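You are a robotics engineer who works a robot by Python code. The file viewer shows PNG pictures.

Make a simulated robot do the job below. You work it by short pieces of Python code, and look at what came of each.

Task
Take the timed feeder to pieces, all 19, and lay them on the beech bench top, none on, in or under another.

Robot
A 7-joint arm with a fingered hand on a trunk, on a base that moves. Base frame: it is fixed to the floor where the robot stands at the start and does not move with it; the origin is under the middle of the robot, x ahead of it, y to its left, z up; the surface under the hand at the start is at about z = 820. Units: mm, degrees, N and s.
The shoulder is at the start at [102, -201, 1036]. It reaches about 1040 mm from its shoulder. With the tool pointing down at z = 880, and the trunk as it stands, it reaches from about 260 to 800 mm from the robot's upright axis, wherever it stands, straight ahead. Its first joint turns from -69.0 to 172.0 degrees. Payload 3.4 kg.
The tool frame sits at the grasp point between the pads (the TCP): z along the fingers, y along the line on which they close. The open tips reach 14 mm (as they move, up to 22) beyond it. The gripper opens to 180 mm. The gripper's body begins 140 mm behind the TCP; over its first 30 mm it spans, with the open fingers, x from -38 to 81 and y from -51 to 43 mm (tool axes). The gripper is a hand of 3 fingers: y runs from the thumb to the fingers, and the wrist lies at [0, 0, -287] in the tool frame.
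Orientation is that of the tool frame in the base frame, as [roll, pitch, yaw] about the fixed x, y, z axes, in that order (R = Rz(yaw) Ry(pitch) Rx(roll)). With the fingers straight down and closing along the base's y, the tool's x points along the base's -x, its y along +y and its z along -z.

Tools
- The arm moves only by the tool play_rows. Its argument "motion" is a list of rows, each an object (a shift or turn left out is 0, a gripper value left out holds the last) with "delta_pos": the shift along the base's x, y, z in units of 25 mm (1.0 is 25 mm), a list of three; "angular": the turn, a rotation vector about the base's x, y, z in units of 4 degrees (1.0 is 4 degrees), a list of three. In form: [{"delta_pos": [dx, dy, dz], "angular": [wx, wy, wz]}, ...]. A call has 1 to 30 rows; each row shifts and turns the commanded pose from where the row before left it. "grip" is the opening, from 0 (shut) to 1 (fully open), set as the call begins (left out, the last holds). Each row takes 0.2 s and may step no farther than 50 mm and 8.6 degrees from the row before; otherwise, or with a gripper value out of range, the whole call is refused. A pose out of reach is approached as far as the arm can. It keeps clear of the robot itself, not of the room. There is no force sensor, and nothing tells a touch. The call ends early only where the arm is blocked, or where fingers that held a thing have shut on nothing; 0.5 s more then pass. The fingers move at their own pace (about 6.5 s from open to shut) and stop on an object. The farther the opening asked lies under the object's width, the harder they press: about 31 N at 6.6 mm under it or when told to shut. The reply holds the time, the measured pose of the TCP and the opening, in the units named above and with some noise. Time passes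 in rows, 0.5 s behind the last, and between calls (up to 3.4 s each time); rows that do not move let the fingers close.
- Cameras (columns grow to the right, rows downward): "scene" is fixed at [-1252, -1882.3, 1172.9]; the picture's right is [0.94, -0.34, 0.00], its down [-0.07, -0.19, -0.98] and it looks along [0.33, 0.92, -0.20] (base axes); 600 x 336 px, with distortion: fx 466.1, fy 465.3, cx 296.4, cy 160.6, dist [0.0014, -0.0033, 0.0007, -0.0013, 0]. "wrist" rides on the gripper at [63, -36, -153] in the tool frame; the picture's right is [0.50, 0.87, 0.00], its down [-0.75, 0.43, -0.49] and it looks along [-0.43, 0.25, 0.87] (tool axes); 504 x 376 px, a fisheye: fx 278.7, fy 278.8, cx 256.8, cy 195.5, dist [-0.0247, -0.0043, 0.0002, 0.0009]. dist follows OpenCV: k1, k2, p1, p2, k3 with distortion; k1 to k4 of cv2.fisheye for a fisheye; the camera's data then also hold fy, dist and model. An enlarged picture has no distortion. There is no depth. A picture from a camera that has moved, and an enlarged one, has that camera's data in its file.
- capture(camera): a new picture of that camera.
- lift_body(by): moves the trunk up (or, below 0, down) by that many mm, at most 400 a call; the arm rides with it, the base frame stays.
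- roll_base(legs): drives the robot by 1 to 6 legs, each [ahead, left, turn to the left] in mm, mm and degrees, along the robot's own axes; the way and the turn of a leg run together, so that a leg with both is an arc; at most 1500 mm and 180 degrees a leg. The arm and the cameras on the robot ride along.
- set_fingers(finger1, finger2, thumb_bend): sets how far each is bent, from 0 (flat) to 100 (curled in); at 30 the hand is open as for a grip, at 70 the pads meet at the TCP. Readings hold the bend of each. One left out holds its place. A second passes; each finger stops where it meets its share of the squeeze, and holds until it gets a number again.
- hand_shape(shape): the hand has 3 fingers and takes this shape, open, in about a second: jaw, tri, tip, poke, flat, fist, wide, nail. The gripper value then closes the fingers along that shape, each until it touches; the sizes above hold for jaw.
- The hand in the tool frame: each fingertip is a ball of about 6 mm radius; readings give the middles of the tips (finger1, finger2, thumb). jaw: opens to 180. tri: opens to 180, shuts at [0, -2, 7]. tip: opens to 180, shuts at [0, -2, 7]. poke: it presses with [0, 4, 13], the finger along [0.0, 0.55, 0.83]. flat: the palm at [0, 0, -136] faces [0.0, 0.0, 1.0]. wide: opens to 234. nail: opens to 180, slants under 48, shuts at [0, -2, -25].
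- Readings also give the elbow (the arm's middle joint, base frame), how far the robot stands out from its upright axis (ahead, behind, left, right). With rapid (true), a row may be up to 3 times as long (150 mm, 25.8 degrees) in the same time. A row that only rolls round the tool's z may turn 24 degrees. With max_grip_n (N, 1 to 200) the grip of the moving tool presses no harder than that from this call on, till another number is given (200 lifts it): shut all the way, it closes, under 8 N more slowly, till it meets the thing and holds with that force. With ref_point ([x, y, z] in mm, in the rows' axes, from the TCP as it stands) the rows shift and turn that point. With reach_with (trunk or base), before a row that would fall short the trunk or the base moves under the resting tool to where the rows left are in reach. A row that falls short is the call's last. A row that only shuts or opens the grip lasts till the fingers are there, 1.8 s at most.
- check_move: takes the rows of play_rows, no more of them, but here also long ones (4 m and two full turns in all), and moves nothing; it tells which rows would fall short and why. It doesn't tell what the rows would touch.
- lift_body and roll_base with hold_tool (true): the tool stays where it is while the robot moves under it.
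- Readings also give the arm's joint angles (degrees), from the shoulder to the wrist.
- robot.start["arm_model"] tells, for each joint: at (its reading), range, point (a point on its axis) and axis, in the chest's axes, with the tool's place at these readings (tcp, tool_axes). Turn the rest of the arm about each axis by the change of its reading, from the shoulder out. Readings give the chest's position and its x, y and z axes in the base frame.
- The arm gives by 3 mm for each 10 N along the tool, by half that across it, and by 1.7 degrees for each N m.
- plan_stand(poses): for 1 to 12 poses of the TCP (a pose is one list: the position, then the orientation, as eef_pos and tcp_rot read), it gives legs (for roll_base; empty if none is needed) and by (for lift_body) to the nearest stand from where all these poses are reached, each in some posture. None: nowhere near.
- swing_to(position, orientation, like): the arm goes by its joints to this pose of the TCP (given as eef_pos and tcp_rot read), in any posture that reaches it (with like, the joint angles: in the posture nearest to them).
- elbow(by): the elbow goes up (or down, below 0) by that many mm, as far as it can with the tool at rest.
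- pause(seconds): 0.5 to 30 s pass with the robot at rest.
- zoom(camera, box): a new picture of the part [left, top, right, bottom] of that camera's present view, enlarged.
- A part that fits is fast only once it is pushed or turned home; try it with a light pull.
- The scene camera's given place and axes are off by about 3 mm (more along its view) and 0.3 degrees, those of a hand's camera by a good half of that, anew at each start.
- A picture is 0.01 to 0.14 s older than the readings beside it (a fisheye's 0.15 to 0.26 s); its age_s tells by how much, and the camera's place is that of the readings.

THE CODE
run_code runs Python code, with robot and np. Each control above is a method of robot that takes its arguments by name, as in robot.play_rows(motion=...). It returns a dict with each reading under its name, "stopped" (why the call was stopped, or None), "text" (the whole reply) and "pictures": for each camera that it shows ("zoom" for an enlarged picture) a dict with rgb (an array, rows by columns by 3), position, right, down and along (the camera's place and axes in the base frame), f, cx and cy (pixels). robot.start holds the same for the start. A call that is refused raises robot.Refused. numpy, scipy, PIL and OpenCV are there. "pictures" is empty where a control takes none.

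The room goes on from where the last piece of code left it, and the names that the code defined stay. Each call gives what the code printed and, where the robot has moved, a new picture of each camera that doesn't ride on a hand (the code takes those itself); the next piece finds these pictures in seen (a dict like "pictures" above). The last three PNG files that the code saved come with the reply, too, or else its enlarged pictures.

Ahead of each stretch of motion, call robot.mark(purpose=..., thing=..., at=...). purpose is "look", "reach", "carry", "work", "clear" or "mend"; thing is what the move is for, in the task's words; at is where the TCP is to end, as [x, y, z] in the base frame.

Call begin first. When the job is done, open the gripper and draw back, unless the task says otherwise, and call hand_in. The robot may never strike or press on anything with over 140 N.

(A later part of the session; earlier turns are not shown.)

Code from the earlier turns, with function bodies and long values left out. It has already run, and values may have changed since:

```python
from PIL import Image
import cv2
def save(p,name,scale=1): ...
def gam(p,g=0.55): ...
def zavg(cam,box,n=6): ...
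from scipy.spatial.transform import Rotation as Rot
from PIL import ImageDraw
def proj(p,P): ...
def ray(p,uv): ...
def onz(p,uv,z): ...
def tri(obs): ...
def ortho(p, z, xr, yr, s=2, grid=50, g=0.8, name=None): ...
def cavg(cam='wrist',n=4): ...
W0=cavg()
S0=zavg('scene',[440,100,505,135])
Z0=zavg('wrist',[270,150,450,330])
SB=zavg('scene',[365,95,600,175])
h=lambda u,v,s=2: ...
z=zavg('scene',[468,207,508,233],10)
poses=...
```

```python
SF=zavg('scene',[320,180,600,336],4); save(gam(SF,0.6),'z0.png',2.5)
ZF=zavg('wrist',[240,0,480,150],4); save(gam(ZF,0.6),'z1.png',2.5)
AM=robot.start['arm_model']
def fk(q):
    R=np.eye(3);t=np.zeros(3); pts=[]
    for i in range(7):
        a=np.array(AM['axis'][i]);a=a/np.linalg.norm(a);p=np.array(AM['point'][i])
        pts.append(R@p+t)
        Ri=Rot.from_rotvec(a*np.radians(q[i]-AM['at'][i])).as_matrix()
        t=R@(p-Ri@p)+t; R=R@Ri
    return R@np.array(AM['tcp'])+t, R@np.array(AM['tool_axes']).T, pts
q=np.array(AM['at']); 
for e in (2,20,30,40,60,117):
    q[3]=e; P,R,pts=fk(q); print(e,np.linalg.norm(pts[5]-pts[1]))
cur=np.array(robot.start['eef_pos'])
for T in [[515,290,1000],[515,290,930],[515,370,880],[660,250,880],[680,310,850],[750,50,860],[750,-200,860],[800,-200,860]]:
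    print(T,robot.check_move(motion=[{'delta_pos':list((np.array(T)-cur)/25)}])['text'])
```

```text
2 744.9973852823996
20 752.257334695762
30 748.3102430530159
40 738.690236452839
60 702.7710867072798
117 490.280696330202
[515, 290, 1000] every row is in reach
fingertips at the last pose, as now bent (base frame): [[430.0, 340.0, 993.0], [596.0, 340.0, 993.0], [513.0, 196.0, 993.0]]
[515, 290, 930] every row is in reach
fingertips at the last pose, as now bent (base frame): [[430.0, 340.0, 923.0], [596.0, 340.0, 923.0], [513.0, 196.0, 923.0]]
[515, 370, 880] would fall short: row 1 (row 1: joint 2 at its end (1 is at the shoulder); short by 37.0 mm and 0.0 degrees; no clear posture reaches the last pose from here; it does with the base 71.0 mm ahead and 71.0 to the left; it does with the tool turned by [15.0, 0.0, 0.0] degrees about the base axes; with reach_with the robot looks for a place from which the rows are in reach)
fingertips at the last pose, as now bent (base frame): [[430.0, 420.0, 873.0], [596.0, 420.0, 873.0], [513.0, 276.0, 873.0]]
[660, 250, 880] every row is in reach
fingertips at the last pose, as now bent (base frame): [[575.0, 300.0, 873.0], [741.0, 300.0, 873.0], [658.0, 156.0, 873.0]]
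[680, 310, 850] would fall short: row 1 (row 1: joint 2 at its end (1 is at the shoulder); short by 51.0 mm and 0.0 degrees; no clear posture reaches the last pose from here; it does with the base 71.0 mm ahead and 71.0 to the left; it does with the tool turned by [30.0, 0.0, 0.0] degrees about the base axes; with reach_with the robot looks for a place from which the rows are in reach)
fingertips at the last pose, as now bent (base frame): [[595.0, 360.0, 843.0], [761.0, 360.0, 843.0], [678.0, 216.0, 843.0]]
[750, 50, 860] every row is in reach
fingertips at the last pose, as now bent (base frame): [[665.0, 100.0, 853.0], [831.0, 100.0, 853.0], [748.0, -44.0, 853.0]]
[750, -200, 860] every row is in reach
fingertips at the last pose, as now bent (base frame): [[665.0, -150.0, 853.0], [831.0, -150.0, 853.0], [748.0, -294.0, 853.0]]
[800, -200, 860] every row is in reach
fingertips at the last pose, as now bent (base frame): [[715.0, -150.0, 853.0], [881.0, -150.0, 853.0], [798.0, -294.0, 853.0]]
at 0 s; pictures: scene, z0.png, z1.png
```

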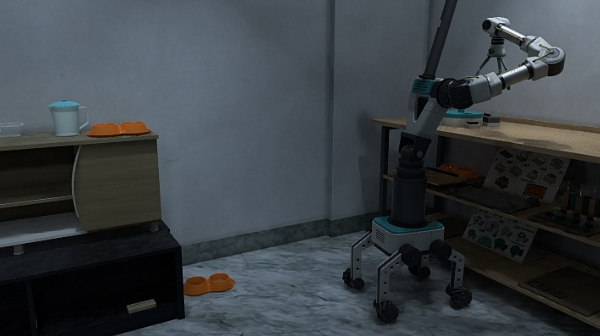

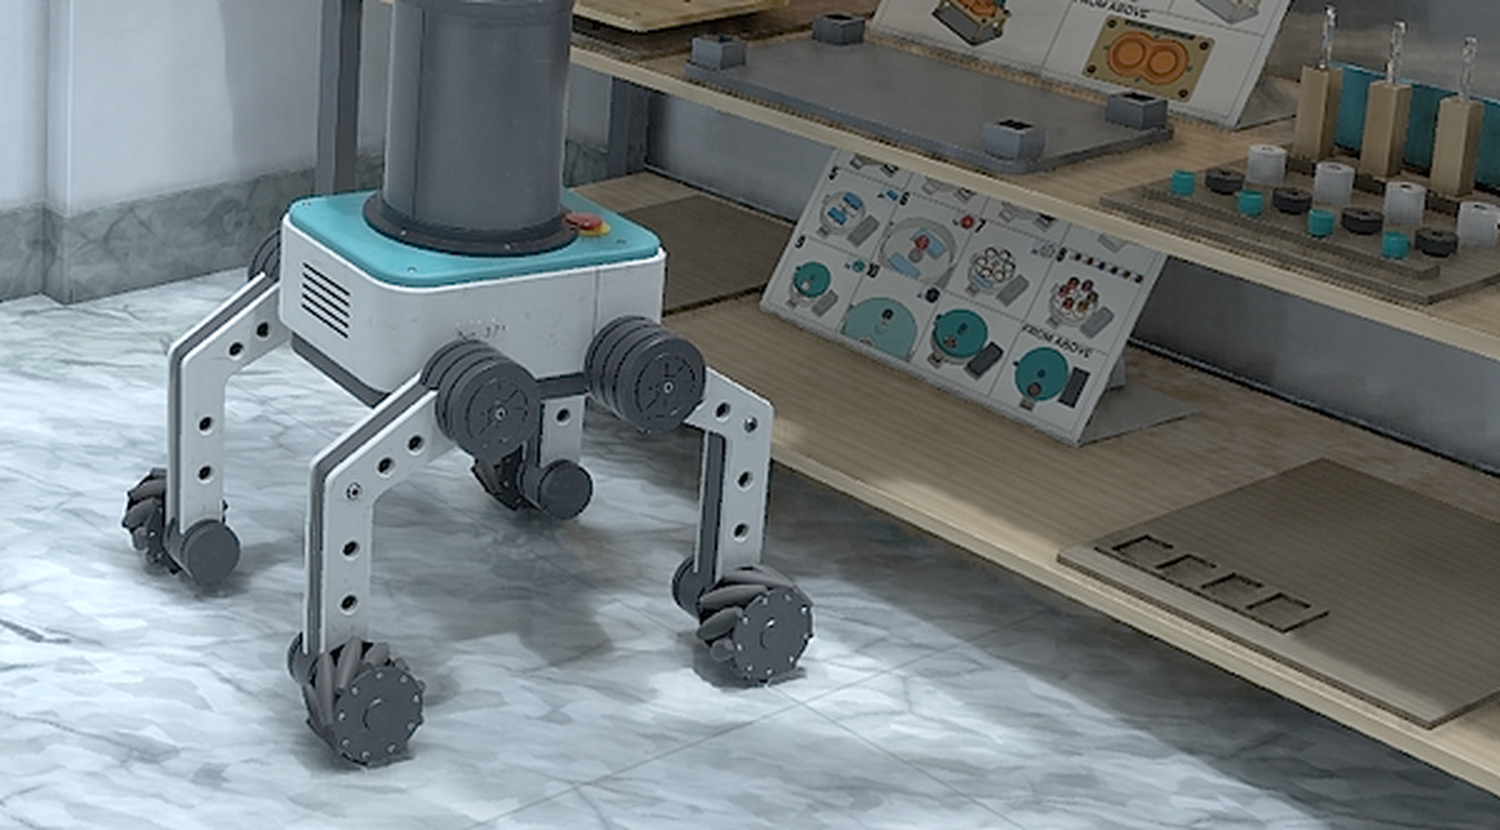

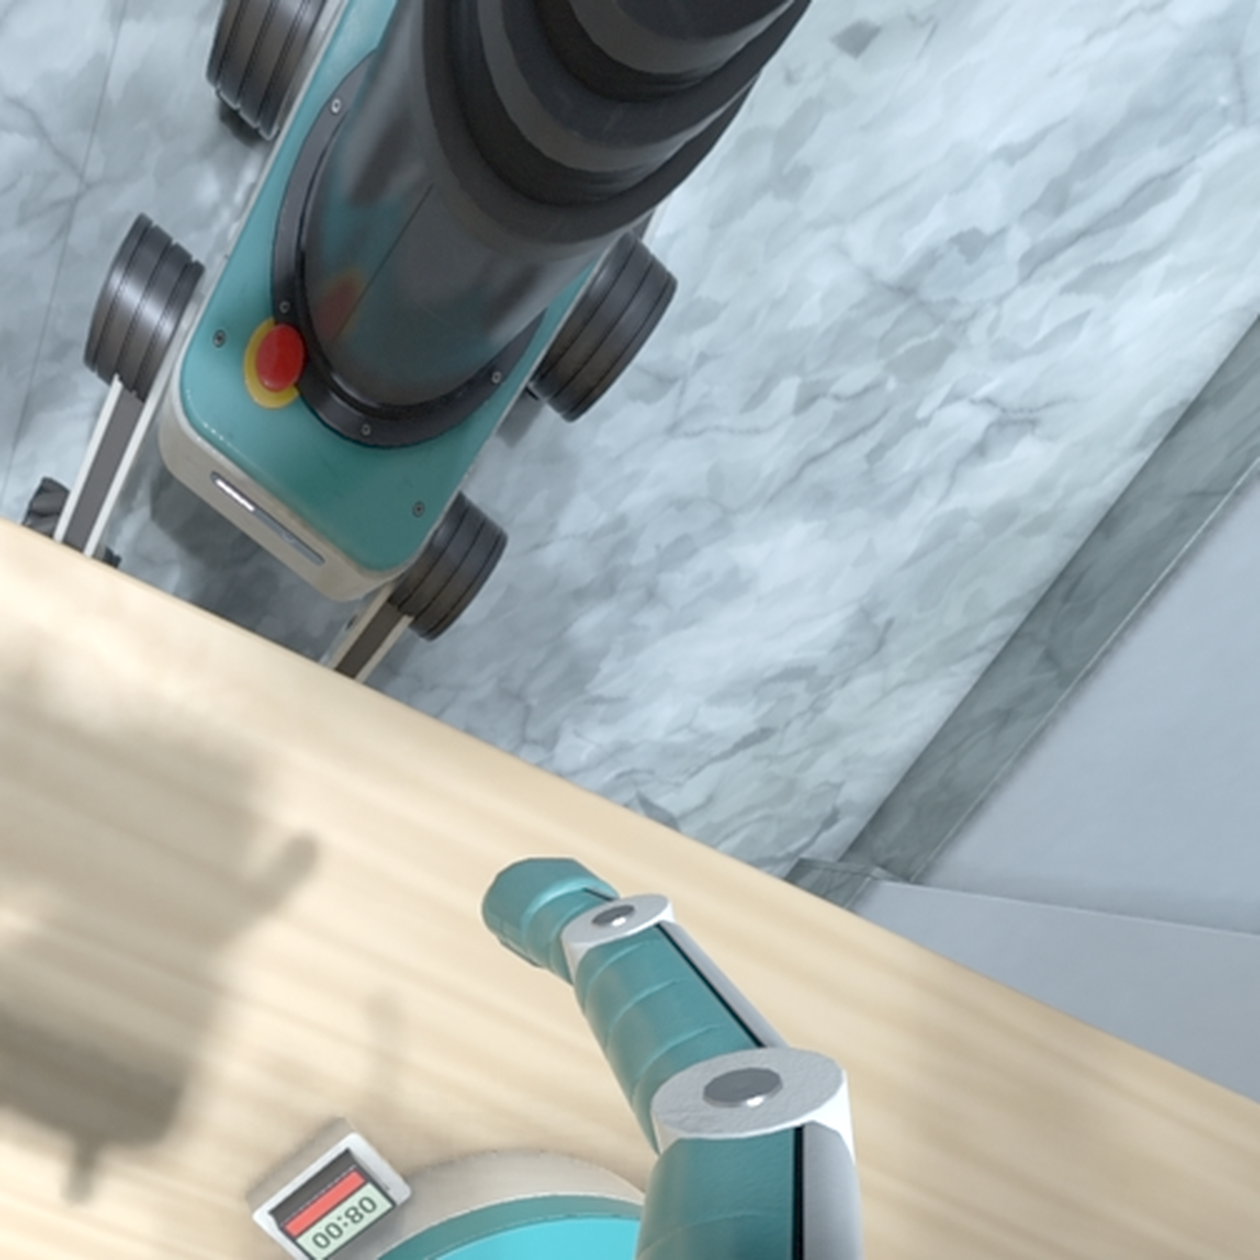

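```python
wl=[onz(ZF,h(*uv,2.5),0) for uv in [(845,855),(1258,320),(797,860)]]; print(wl)
assert min(w_[1] for w_ in wl)>700
robot.mark(purpose='reach',thing='knob of the timed feeder',at=[406,313,1056])
r=robot.roll_base(legs=[[-12,262,10]]); print(r['text'])
W1=cavg(); save(gam(W1,0.8),'w0.png',2)
```

```text
[array([-64. , 927.9,   0. ]), array([-605.9,  833.4,    0. ]), array([-27. , 876.3,   0. ])]
time_s: 2.0
eef_pos: [404.2, 316.2, 1054.8]
tcp_rot: [179.8, -0.1, -169.3]
grip_width: 179.8
shape: jaw
bend: [30.0, 30.0, 30.0]
fingertips: [[83.3, 47.9, 6.9], [-82.9, 48.1, 7.3], [0.6, -96.0, 7.2]]
joint angles: [126.5, 26.7, -57.4, 117.1, 128.6, -115.1, 14.9]
elbow: [451.5, -2.2, 1174.9]
trunk travel left (down, up): [-147.0, 395.0]
robot x, y, heading: [-38.8, 256.6, 11.0]
stands out: [536.0, 276.0, 252.0, 432.0]
chest position: [50.8, 272.0, 1039.8]
chest axes: [[0.9423, 0.1804, -0.2819], [-0.1871, 0.9823, 0.0032], [0.2775, 0.0497, 0.9594]]
at 2 s; pictures: scene, w0.png
```

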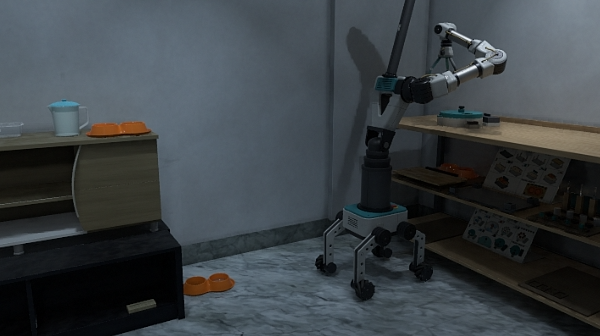

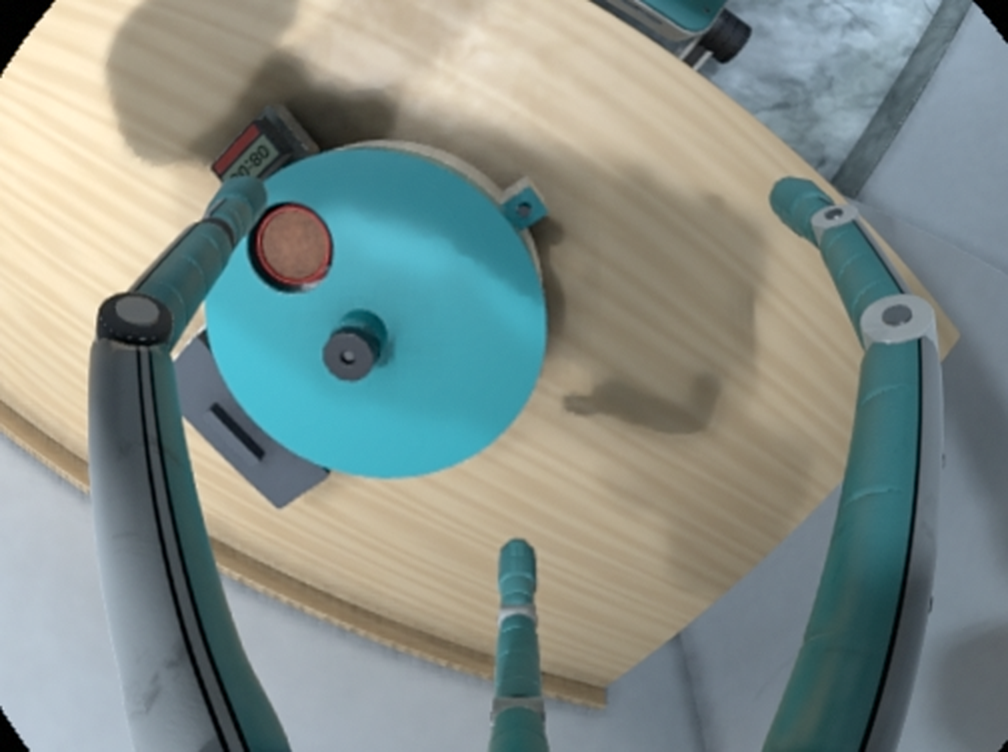

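```python
Z1=zavg('wrist',[75,40,295,260]); save(gam(Z1,0.7),'z0.png',2)
S1=zavg('scene',[432,98,508,138]); save(gam(S1,0.7),'z1.png',2.5)
ortho(W1,820,(100,950),(-400,1000),1,100,name='o0.png')
```

```text
at 2 s; pictures: z0.png, z1.png, o0.png
```

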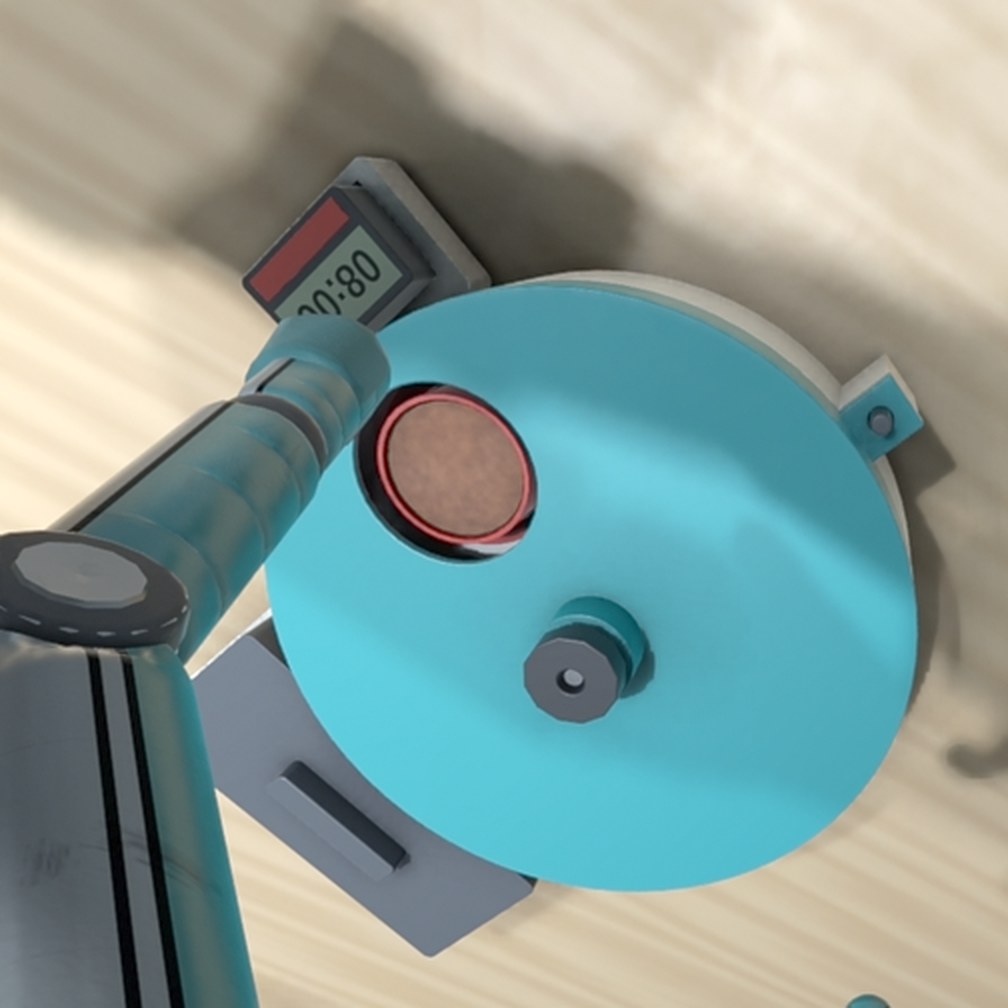

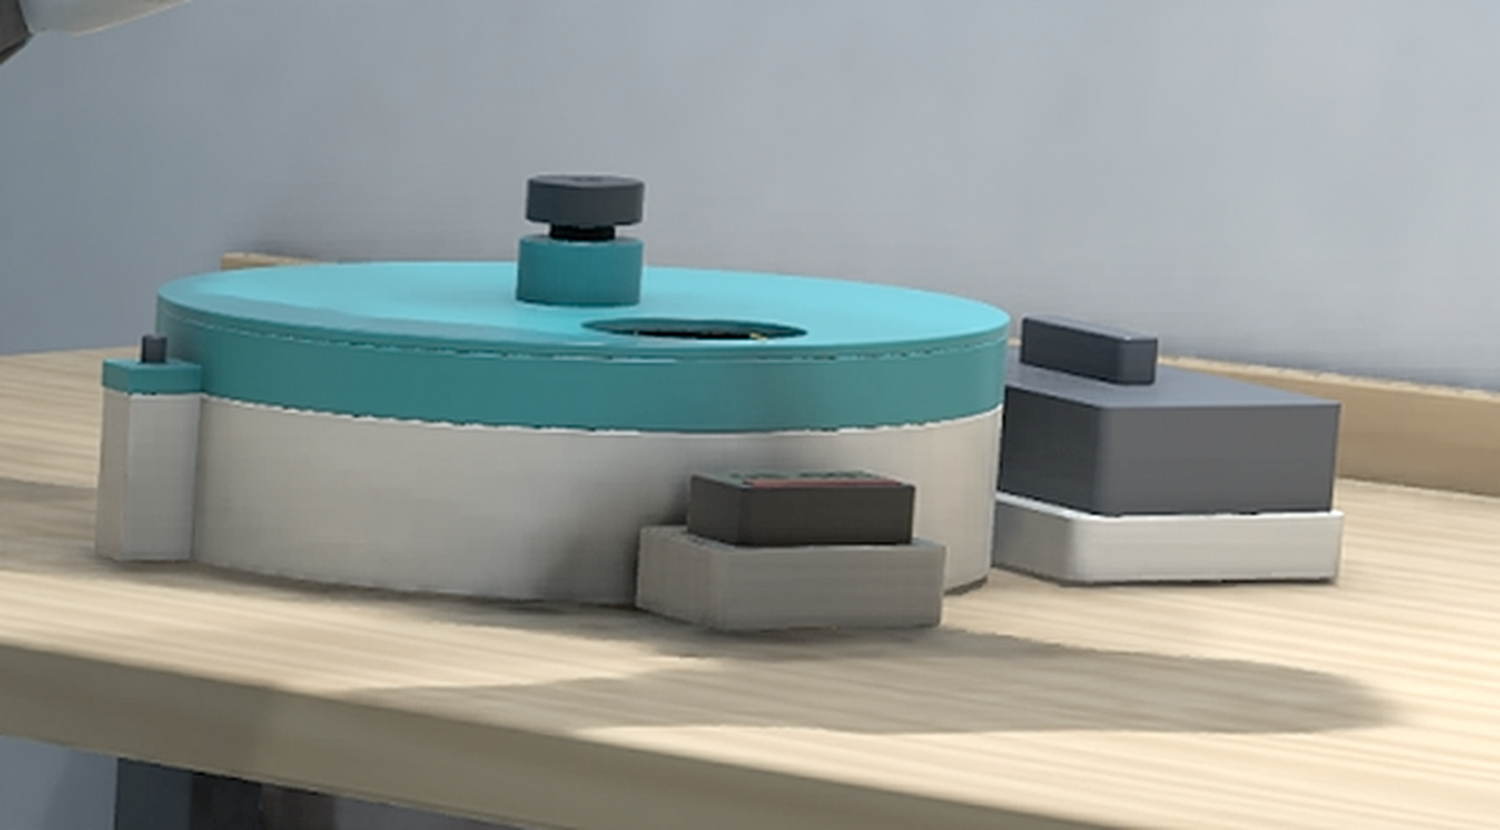

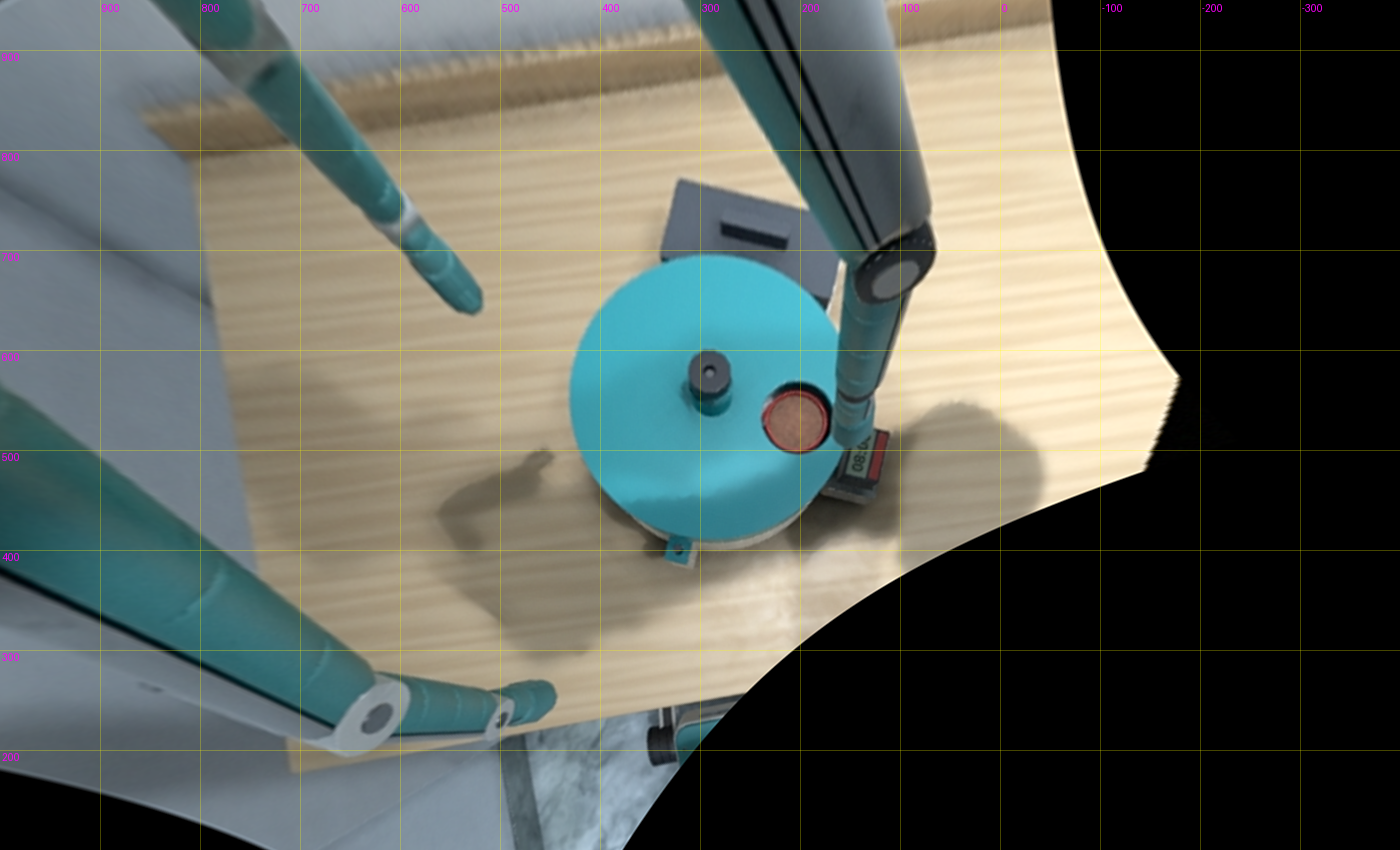

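```python
pts={}
for n,a,b,c in [('knob',(634,579),(571,680),(586,179)),('timer f-x',(361,166),(333,187),(742,489)),('timer f+x',(249,250),(242,282),(915,485)),('timer b-x',(411,223),(413,280),(691,477)),
  ('cover b+x',(290,776),(429,957),None),('cover b-x',(411,705),(535,884),None),('handle f-x',(215,652),(283,775),(1128,340)),('handle f+x',(200,665),(266,790),(1158,338)),
  ('sock f-x',(352,123),(357,156),(722,553)),('sock bot f-x',(331,99),(392,160),(720,631)),('cover f-x',(192,533),(247,634),(1102,407))]:
    X,e=tri([(Z0,h(*a)),(Z1,h(*b))]); pts[n]=X
    print(n,X,e, None if c is None else proj(S1,X)-np.array(h(*c,2.5)))
print(S1['f'])
# fingertips check
for t in r['fingertips']:
    R=Rot.from_euler('xyz',r['tcp_rot'],degrees=True).as_matrix(); print(proj(W1,R@np.array(t)+r['eef_pos'])*2+.5)
ortho(Z1,pts['knob'][2],(470,560),(245,335),8,10,name='o0.png')
```

```text
knob [510.4 284.4 937.5] [0.5, 0.5] [-20.7   3.8]
timer f-x [451.7 142.1 870. ] [0.8, 0.8] [-22.6  -0.5]
timer f+x [497.2 130.7 867.5] [0.3, 0.3] [-26.1   3.9]
timer b-x [460.  172.6 868.5] [0.4, 0.4] [-22.6   1. ]
cover b+x [708.9 314.9 879.7] [1.0, 1.0] None
cover b-x [641.8 330.  879.5] [1.8, 1.8] None
handle f-x [648.8 223.6 890.6] [1.4, 1.4] [-27.    6.2]
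handle f+x [657.5 221.7 892.3] [0.9, 0.9] [-27.1   4.4]
sock f-x [443.7 138.1 853.8] [0.7, 0.7] [-22.   -1.2]
sock bot f-x [443.9 138.7 829.3] [0.2, 0.2] [-24.3   3.3]
cover f-x [608.6 185.2 878.3] [0.8, 0.8] [-24.9   4.5]
3667.3
[784.8 206.3]
[517.8 554.2]
[252.  203.6]
at 2 s; pictures: o0.png
```

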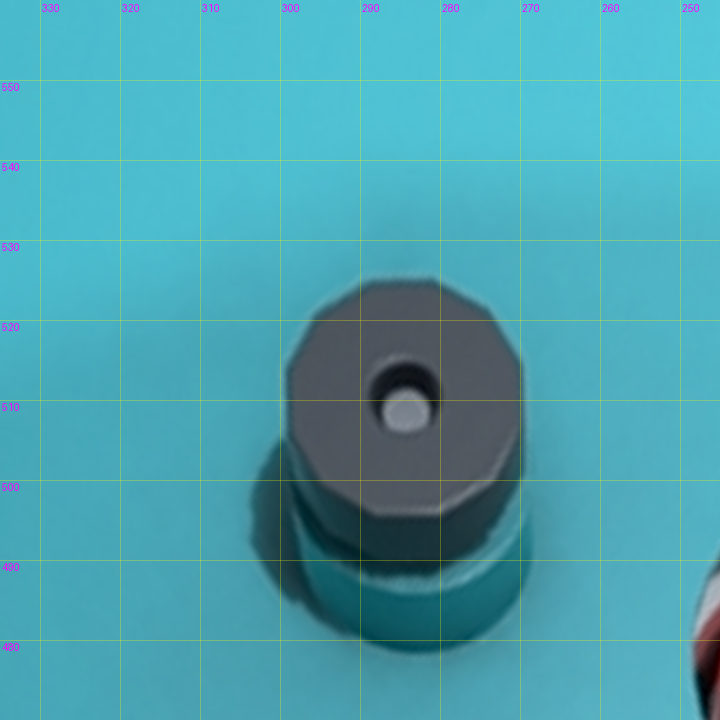

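```python
def Rt(psi): return Rot.from_euler('xyz',[180,0,180+psi],degrees=True)
class St: pass
st=St(); st.P=np.array(r['eef_pos'],float); st.R=Rot.from_euler('xyz',r['tcp_rot'],degrees=True); st.r=r
def show(r):
    print('t',r['time_s'],'pos',r['eef_pos'],'cmd',st.P,'rot',r['tcp_rot'],'w',r['grip_width'],'tips',r['fingertips'],'q',r['joint angles'],'STOP: %s'%r['stopped'] if r['stopped'] else '')
def pathpts(W,rad):
    out=[W[0]]
    for i in range(1,len(W)-1):
        a,b,c=W[i-1],W[i],W[i+1]; la=np.linalg.norm(b-a); lc=np.linalg.norm(c-b)
        ra=min(rad,la*(0.9 if i==1 else 0.5)); rc=min(rad,lc*(0.9 if i==len(W)-2 else 0.5))
        p0=b+(a-b)/la*ra; p2=b+(c-b)/lc*rc
        for t in np.linspace(0,1,9): out.append((1-t)**2*p0+2*t*(1-t)*b+t*t*p2)
    out.append(W[-1]); return np.array(out)
def mkrows(way,psi=None,v=40,v0=8,v1=6,acc=9,rad=30,nmin=1,R=None,rotspan=(0,1),slow0=0,slow1=0):
    W=[st.P.copy()]+[np.array(w_,float) for w_ in way]
    pp=pathpts(W,rad); s=np.r_[0,np.cumsum(np.linalg.norm(np.diff(pp,axis=0),axis=1))]; L=s[-1]
    R1=R if R is not None else (st.R if psi is None else Rt(psi))
    rv=(R1*st.R.inv()).as_rotvec(degrees=True)
    ss=np.linspace(0,L,400)
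    vv=np.minimum(v,np.minimum(np.sqrt(v0**2+2*acc*np.maximum(ss-slow0,0)),np.sqrt(v1**2+2*acc*np.maximum(L-ss-slow1,0))))
    tt=np.r_[0,np.cumsum(np.diff(ss)/(0.5*(vv[1:]+vv[:-1])))]
    n=max(nmin,int(np.ceil(tt[-1])),1)
    while True:
        si=np.interp(np.linspace(0,tt[-1],n+1),tt,ss) if L>1e-6 else np.zeros(n+1)
        Pi=np.stack([np.interp(si,s,pp[:,k]) for k in range(3)],1)
        u=si/L if L>1e-6 else np.linspace(0,1,n+1)
        u=np.clip((u-rotspan[0])/(rotspan[1]-rotspan[0]),0,1)
        if np.max(np.diff(u))*np.linalg.norm(rv)<=8.3: break
        n+=1
    rows=[{'delta_pos':[float(x) for x in (Pi[i+1]-Pi[i])/25],'angular':[float(x) for x in rv*(u[i+1]-u[i])/4]} for i in range(n)]
    return rows,W[-1],R1
def go(way,psi=None,w=None,force=None,check=True,**k):
    rows,P1,R1=mkrows(way,psi,**k)
    if check:
        m=int(np.ceil(len(rows)/30))
        rr=[{'delta_pos':list(np.sum([x['delta_pos'] for x in rows[i:i+m]],0)),'angular':list(np.sum([x['angular'] for x in rows[i:i+m]],0))} for i in range(0,len(rows),m)]
        t=robot.check_move(motion=rr)['text']
        if not t.startswith('every row is in reach'): raise RuntimeError(t)
    for i in range(0,len(rows),30):
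        kw={}
        if i==0 and w is not None: kw['grip']=w/180
        if i==0 and force is not None: kw['max_grip_n']=force
        r=robot.play_rows(motion=rows[i:i+30],**kw); st.r=r
        if r['stopped']:
            st.P=np.array(r['eef_pos'],float); st.R=Rot.from_euler('xyz',r['tcp_rot'],degrees=True); print(r['text']); raise RuntimeError('stopped')
    st.P=P1; st.R=R1; show(r); return r
def grip(w,force=None,n=1):
    kw={} if force is None else {'max_grip_n':force}
    r=robot.play_rows(motion=[{'delta_pos':[0,0,0]}]*n,grip=w/180,**kw); st.r=r; show(r); return r
def tipsW(r=None):
    r=r or st.r; R=Rot.from_euler('xyz',r['tcp_rot'],degrees=True); return R.apply(r['fingertips'])+np.array(r['eef_pos'])
def zat(cam,P,half,n=4):
    p=robot.capture(camera=cam)['pictures'][cam]; u,v=proj(p,P); H,W_=np.asarray(p['rgb']).shape[:2]
    hv=half if cam=='wrist' else half*0.55
    u=np.clip(u,half,W_-half); v=np.clip(v,hv,H-hv)
    return zavg(cam,[int(round(u-half)),int(round(v-hv)),int(round(u+half)),int(round(v+hv))],n)
def mark_im(p,Ps,name,s=2,g=0.7,rad=6):
    im=Image.fromarray(gam(p,g)['rgb']); im=im.resize((int(im.width*s),int(im.height*s)),Image.LANCZOS); d=ImageDraw.Draw(im)
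    for P in Ps:
        u,v=(proj(p,P)+.5)*s-.5; rr=rad*p['f']*s/((np.array(P)-p['position'])@p['along'])
        d.ellipse([u-rr,v-rr,u+rr,v+rr],outline=(255,0,0))
    im.save(name)
robot.mark(purpose='reach',thing='knob of the timed feeder',at=[510,284,944])
r=go([[500,287,1020],[510.4,284.4,975]],psi=2,w=52,nmin=20); print(r['text'],list(r['pictures']))
Z2=zat('wrist',[510,284,937],80); mark_im(Z2,list(tipsW())+[pts['knob']],'z0.png')
S2=zat('scene',[525,274,990],35); mark_im(S2,list(tipsW())+[pts['knob']],'z1.png',2.5)
```

```text
t 7.2 pos [507.5, 286.2, 978.4] cmd [510.4 284.4 975. ] rot [-179.9, 0.0, -178.0] w 50.2 tips [[28.1, 16.8, 7.8], [-28.3, 16.1, 8.2], [-0.3, -32.2, 8.3]] q [135.0, 35.9, -86.3, 114.3, 120.1, -98.9, 0.3] 
time_s: 7.2
eef_pos: [507.5, 286.2, 978.4]
tcp_rot: [-179.9, 0.0, -178.0]
grip_width: 50.2
shape: jaw
bend: [59.0, 59.0, 59.0]
fingertips: [[28.1, 16.8, 7.8], [-28.3, 16.1, 8.2], [-0.3, -32.2, 8.3]]
joint angles: [135.0, 35.9, -86.3, 114.3, 120.1, -98.9, 0.3]
elbow: [417.7, -59.1, 1198.1]
joints allow a turn about the tool's z of: [190.0, -180.0]
trunk travel left (down, up): [-147.0, 395.0]
robot x, y, heading: [-38.9, 256.9, 11.0]
stands out: [614.0, 276.0, 252.0, 473.0]
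chest position: [49.8, 271.6, 1041.8]
chest axes: [[0.9428, 0.1806, -0.2803], [-0.1871, 0.9823, 0.0035], [0.276, 0.0492, 0.9599]] []
at 7 s; pictures: scene, z0.png, z1.png
```

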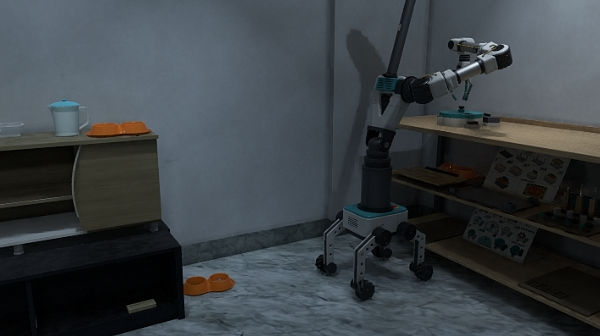

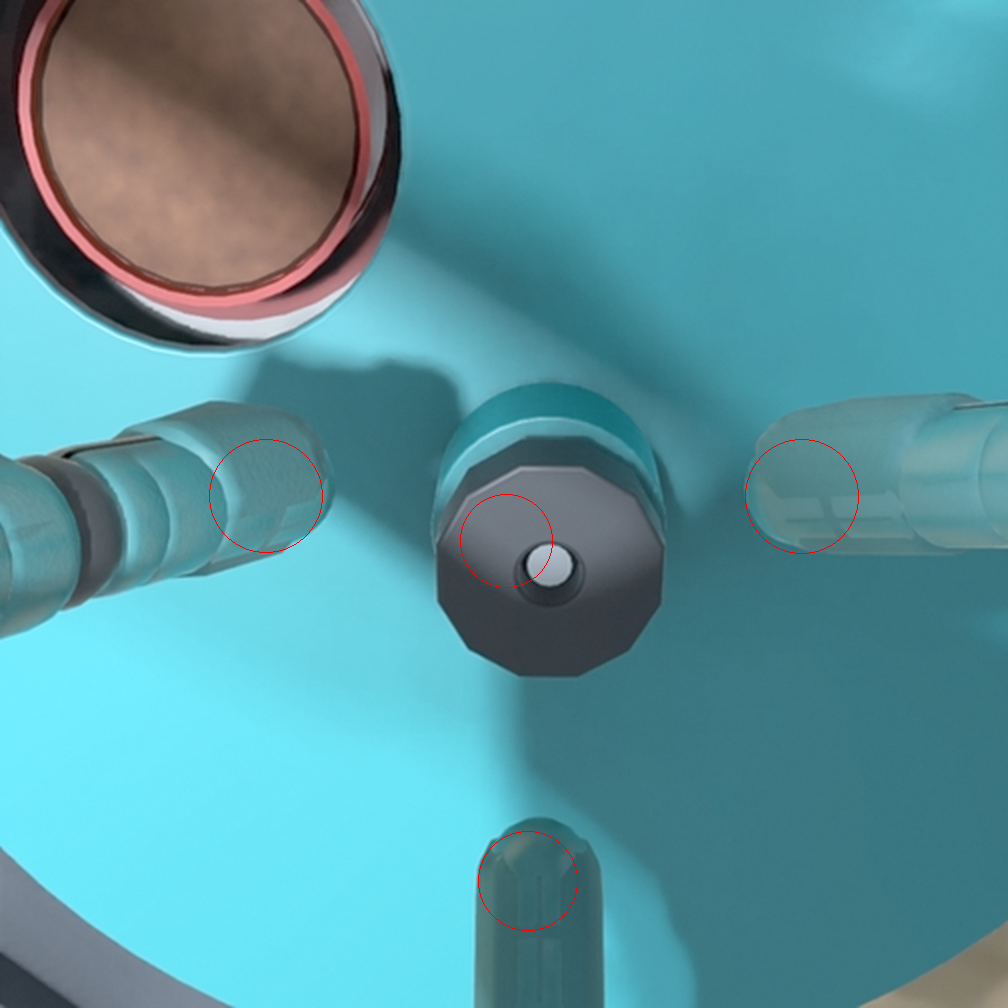

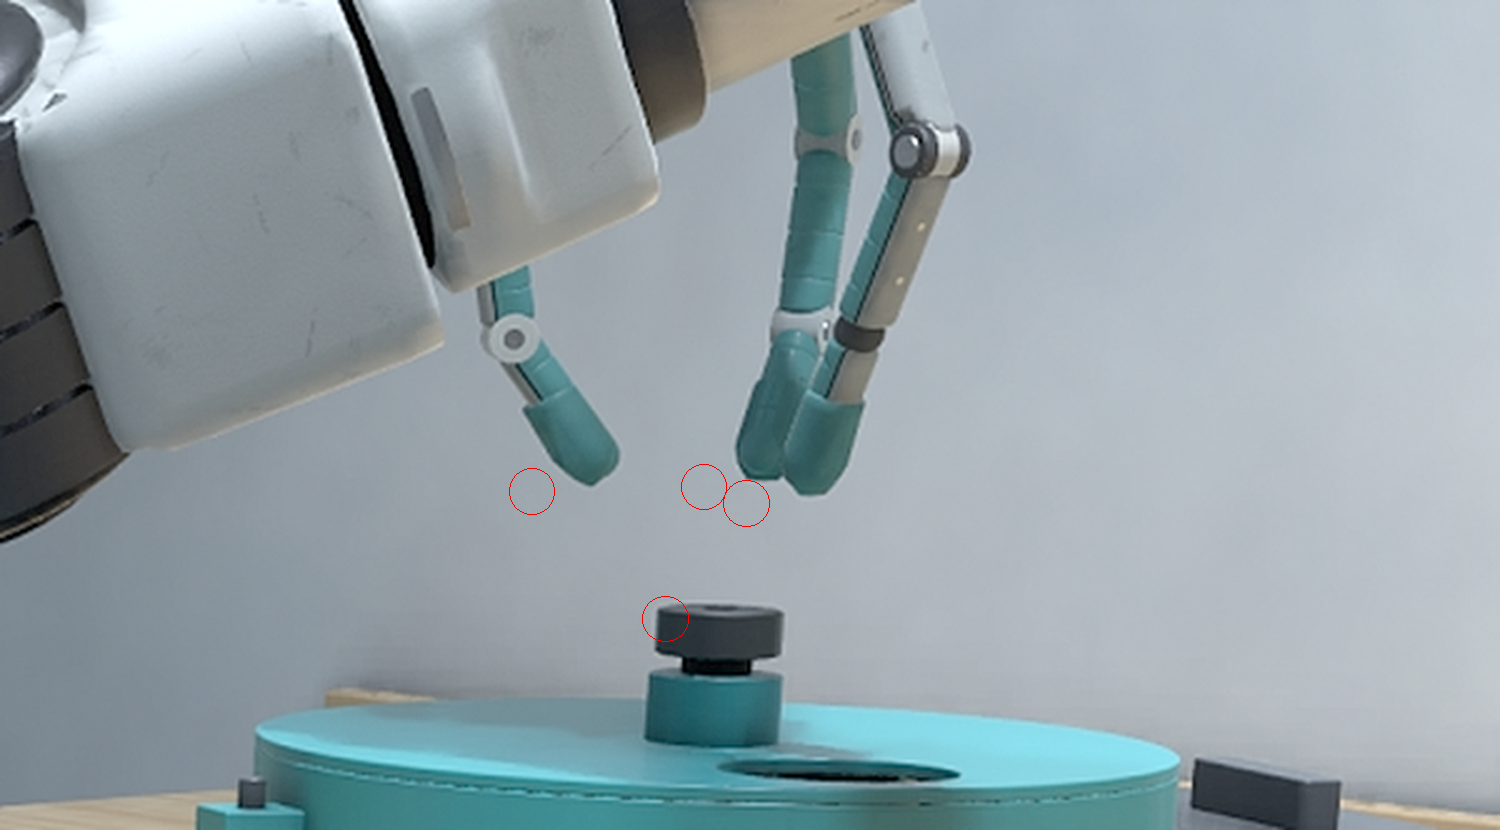

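```python
T2=tipsW()
# scene correction
o,d0=ray(S2,h(660,494,2.5)); o,d1=ray(S2,h(660+63,494-33,2.5))
ax=np.cross(d1,d0); RS=Rot.from_rotvec(ax/np.linalg.norm(ax)*np.arcsin(np.linalg.norm(ax))); print(np.round(RS.as_rotvec(degrees=True),3).tolist())
WOFF=np.array([-1.1,1.1,0.])
def fix(p,cam):
    p=dict(p)
    if p.get('fixed'): return p
    if cam=='scene':
        for k in('right','down','along'): p[k]=RS.apply(p[k])
    else: p['position']=np.array(p['position'])+WOFF[0]*np.array(p['right'])+WOFF[1]*np.array(p['down'])+WOFF[2]*np.array(p['along'])
    p['fixed']=True; return p
def _avg(L,cam):
    z=dict(L[-1])
    for k in('rgb','position','right','down','along'): z[k]=np.mean([np.asarray(x[k],float) for x in L],0)
    return fix(z,cam)
def zavg(cam,box,n=5): return _avg([robot.zoom(camera=cam,box=box)['pictures']['zoom'] for i in range(n)],cam)
def cavg(cam='wrist',n=4): return _avg([robot.capture(camera=cam)['pictures'][cam] for i in range(n)],cam)
print([robot.capture(camera='wrist')['pictures']['wrist']['position'] for i in range(4)], W1['position'],Z1['position'])
S1=fix(S1,'scene');S2=fix(S2,'scene');Z1=fix(Z1,'wrist');Z2=fix(Z2,'wrist');W1=fix(W1,'wrist')
print(tri([(Z2,h(549,570)),(Z1,h(571,680))]))
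print(tri([(Z2,h(549,570)),(S2,h(720,608,2.5))]))
print(tri([(Z2,h(549,570)),(Z1,h(571,680)),(S2,h(720,608,2.5))]))
for n,b,c in [('timer f-x',(333,187),(742,489)),('timer f+x',(242,282),(915,485)),('timer b-x',(413,280),(691,477)),
  ('handle f-x',(283,775),(1128,340)),('handle f+x',(266,790),(1158,338)),('handle b-x',(398,867),(1022,318)),
  ('sock f-x',(357,156),(722,553)),('sock bot f-x',(392,160),(720,631)),('cover f-x',(247,634),(1102,407))]:
    X,e=tri([(Z1,h(*b)),(S1,h(*c,2.5))]); pts[n]=X; print(n,X,e)
```

```text
[-0.129, 0.133, 0.308]
[array([ 447.2,  247.9, 1130.4]), array([ 447.2,  247.9, 1130.4]), array([ 447.2,  247.9, 1130.4]), array([ 447.2,  247.9, 1130.4])] [ 350.6  266.9 1208.3] [ 350.6  266.9 1208.3]
(array([506.9, 285.8, 948.9]), [2.9, 2.9])
(array([514.7, 292.4, 930.8]), [0.1, 0.1])
(array([513.6, 288.7, 932.3]), [3.4, 4.2, 1.8])
timer f-x [454.  140.8 862.6] [2.7, 2.7]
timer f+x [500.1 129.2 862.6] [1.3, 1.3]
timer b-x [462.3 171.9 861.7] [2.3, 2.3]
handle f-x [652.  223.1 886.5] [0.5, 0.5]
handle f+x [661.7 221.4 887.3] [1.1, 1.1]
handle b-x [663.9 279.5 886.8] [0.6, 0.6]
sock f-x [445.7 136.7 846. ] [2.8, 2.8]
sock bot f-x [445.9 137.5 824. ] [1.3, 1.3]
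cover f-x [611.3 184.7 873.7] [1.5, 1.5]
at 7 s; pictures: none, as the robot has not moved
```

```python
r=robot.pause(seconds=0.5); st.r=r; show(r)
Z3=zat('wrist',[510,284,937],80); print(Z3['position'],Z2['position'],Z3['age_s']); mark_im(Z3,list(tipsW())+[[514.7,292.4,930.8]],'z0.png')
S3=zat('scene',[525,274,990],35); mark_im(S3,list(tipsW())+[[514.7,292.4,930.8]],'z1.png',2.5)
```

```text
t 7.7 pos [507.4, 285.8, 978.0] cmd [510.4 284.4 975. ] rot [-179.9, 0.0, -178.0] w 50.2 tips [[28.1, 16.8, 7.8], [-28.3, 16.1, 8.2], [-0.3, -32.2, 8.3]] q [135.0, 36.0, -86.3, 114.4, 120.1, -98.9, 0.2] 
[ 448.5  247.  1130.5] [ 448.6  247.5 1130.9] 0.231
at 8 s; pictures: scene, z0.png, z1.png
```

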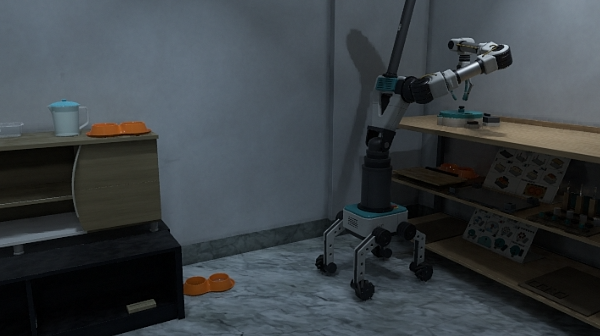

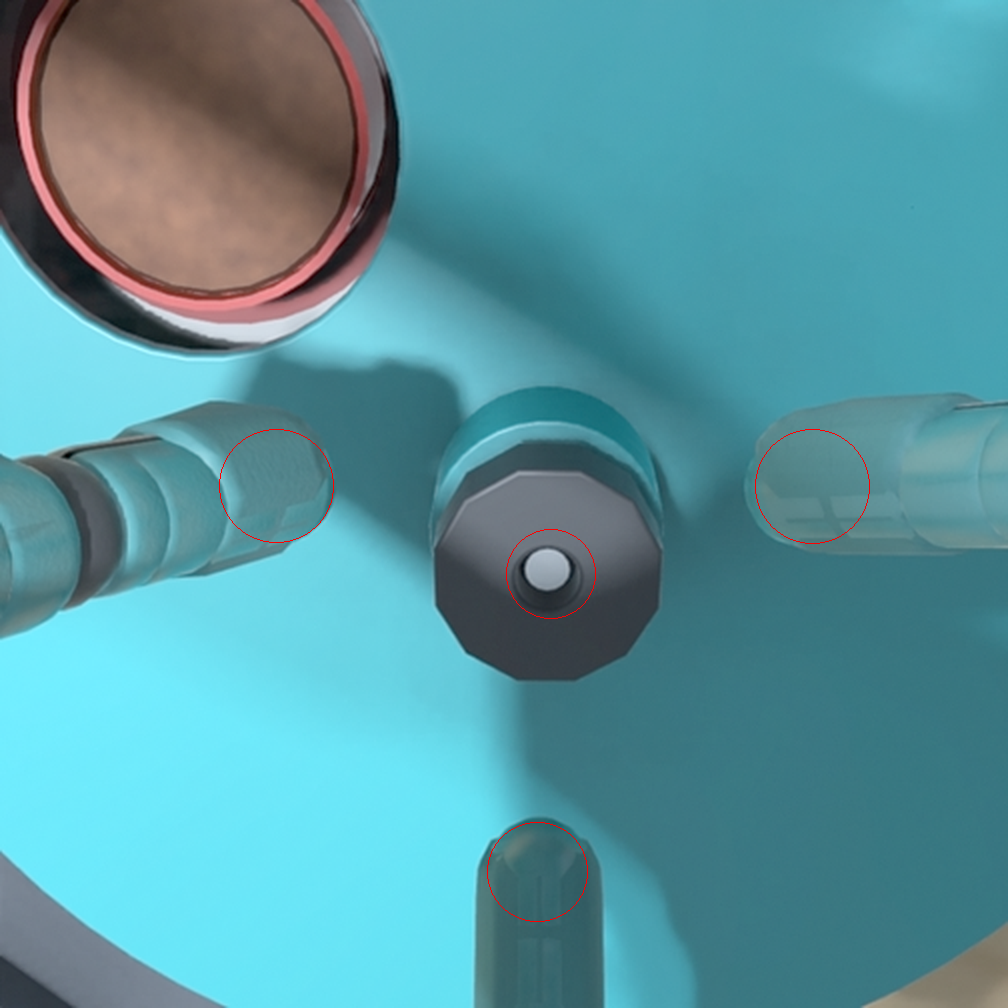

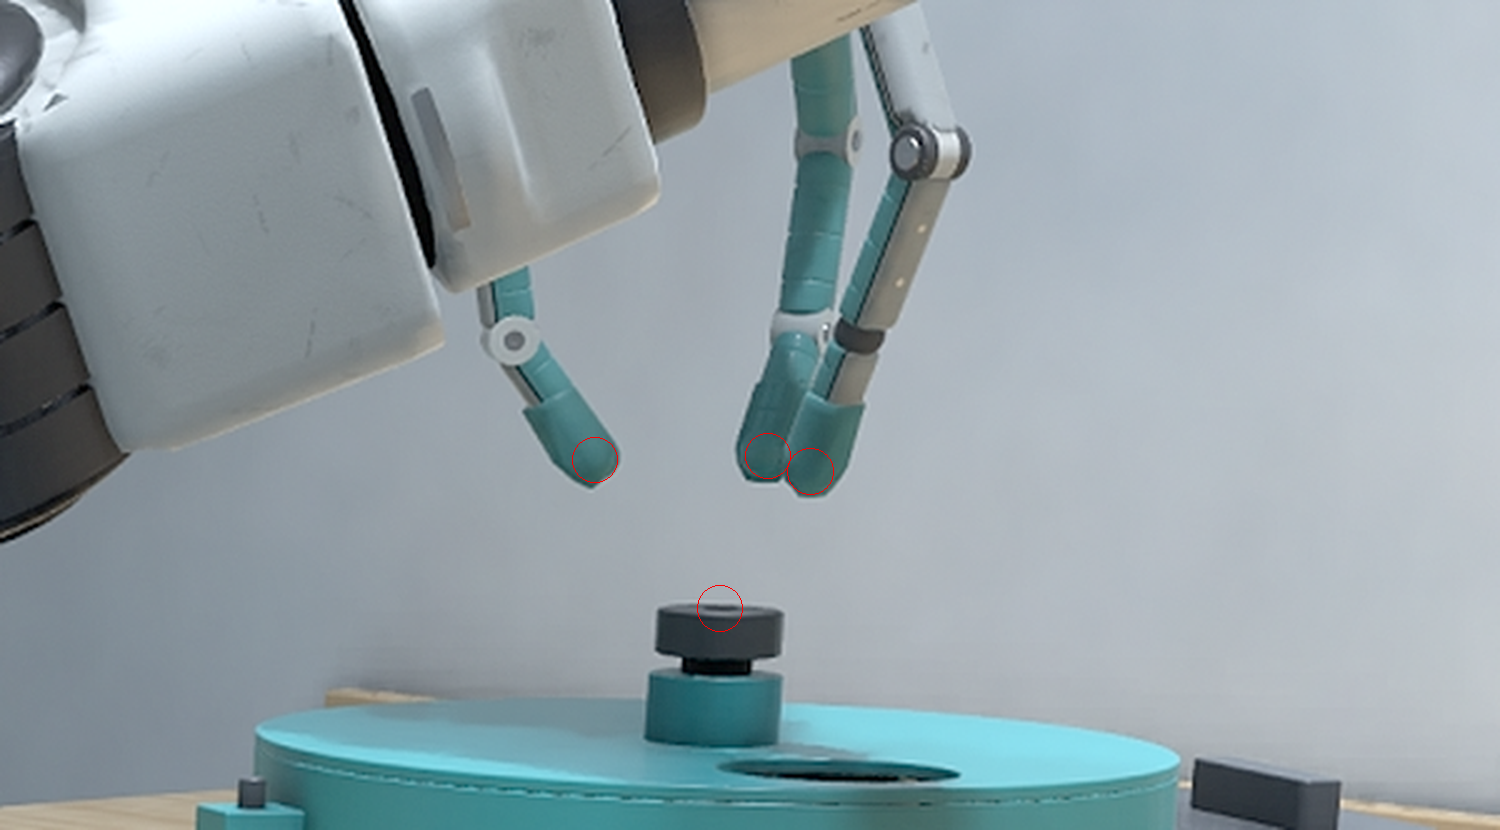

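```python
z=zavg('scene',[552,176,600,204],8); save(gam(z,0.7),'z0.png',2)
z=zavg('scene',[484,146,556,188],8); save(gam(z,0.6),'z1.png',2.5)
z=zat('wrist',[514.7,291.8,930],14,8); save(gam(z,0.5),'z2.png',1.5)
print(onz(Z3,h(547,575),930.8))
```

```text
[515.1 292.1 930.8]
at 8 s; pictures: z0.png, z1.png, z2.png
```

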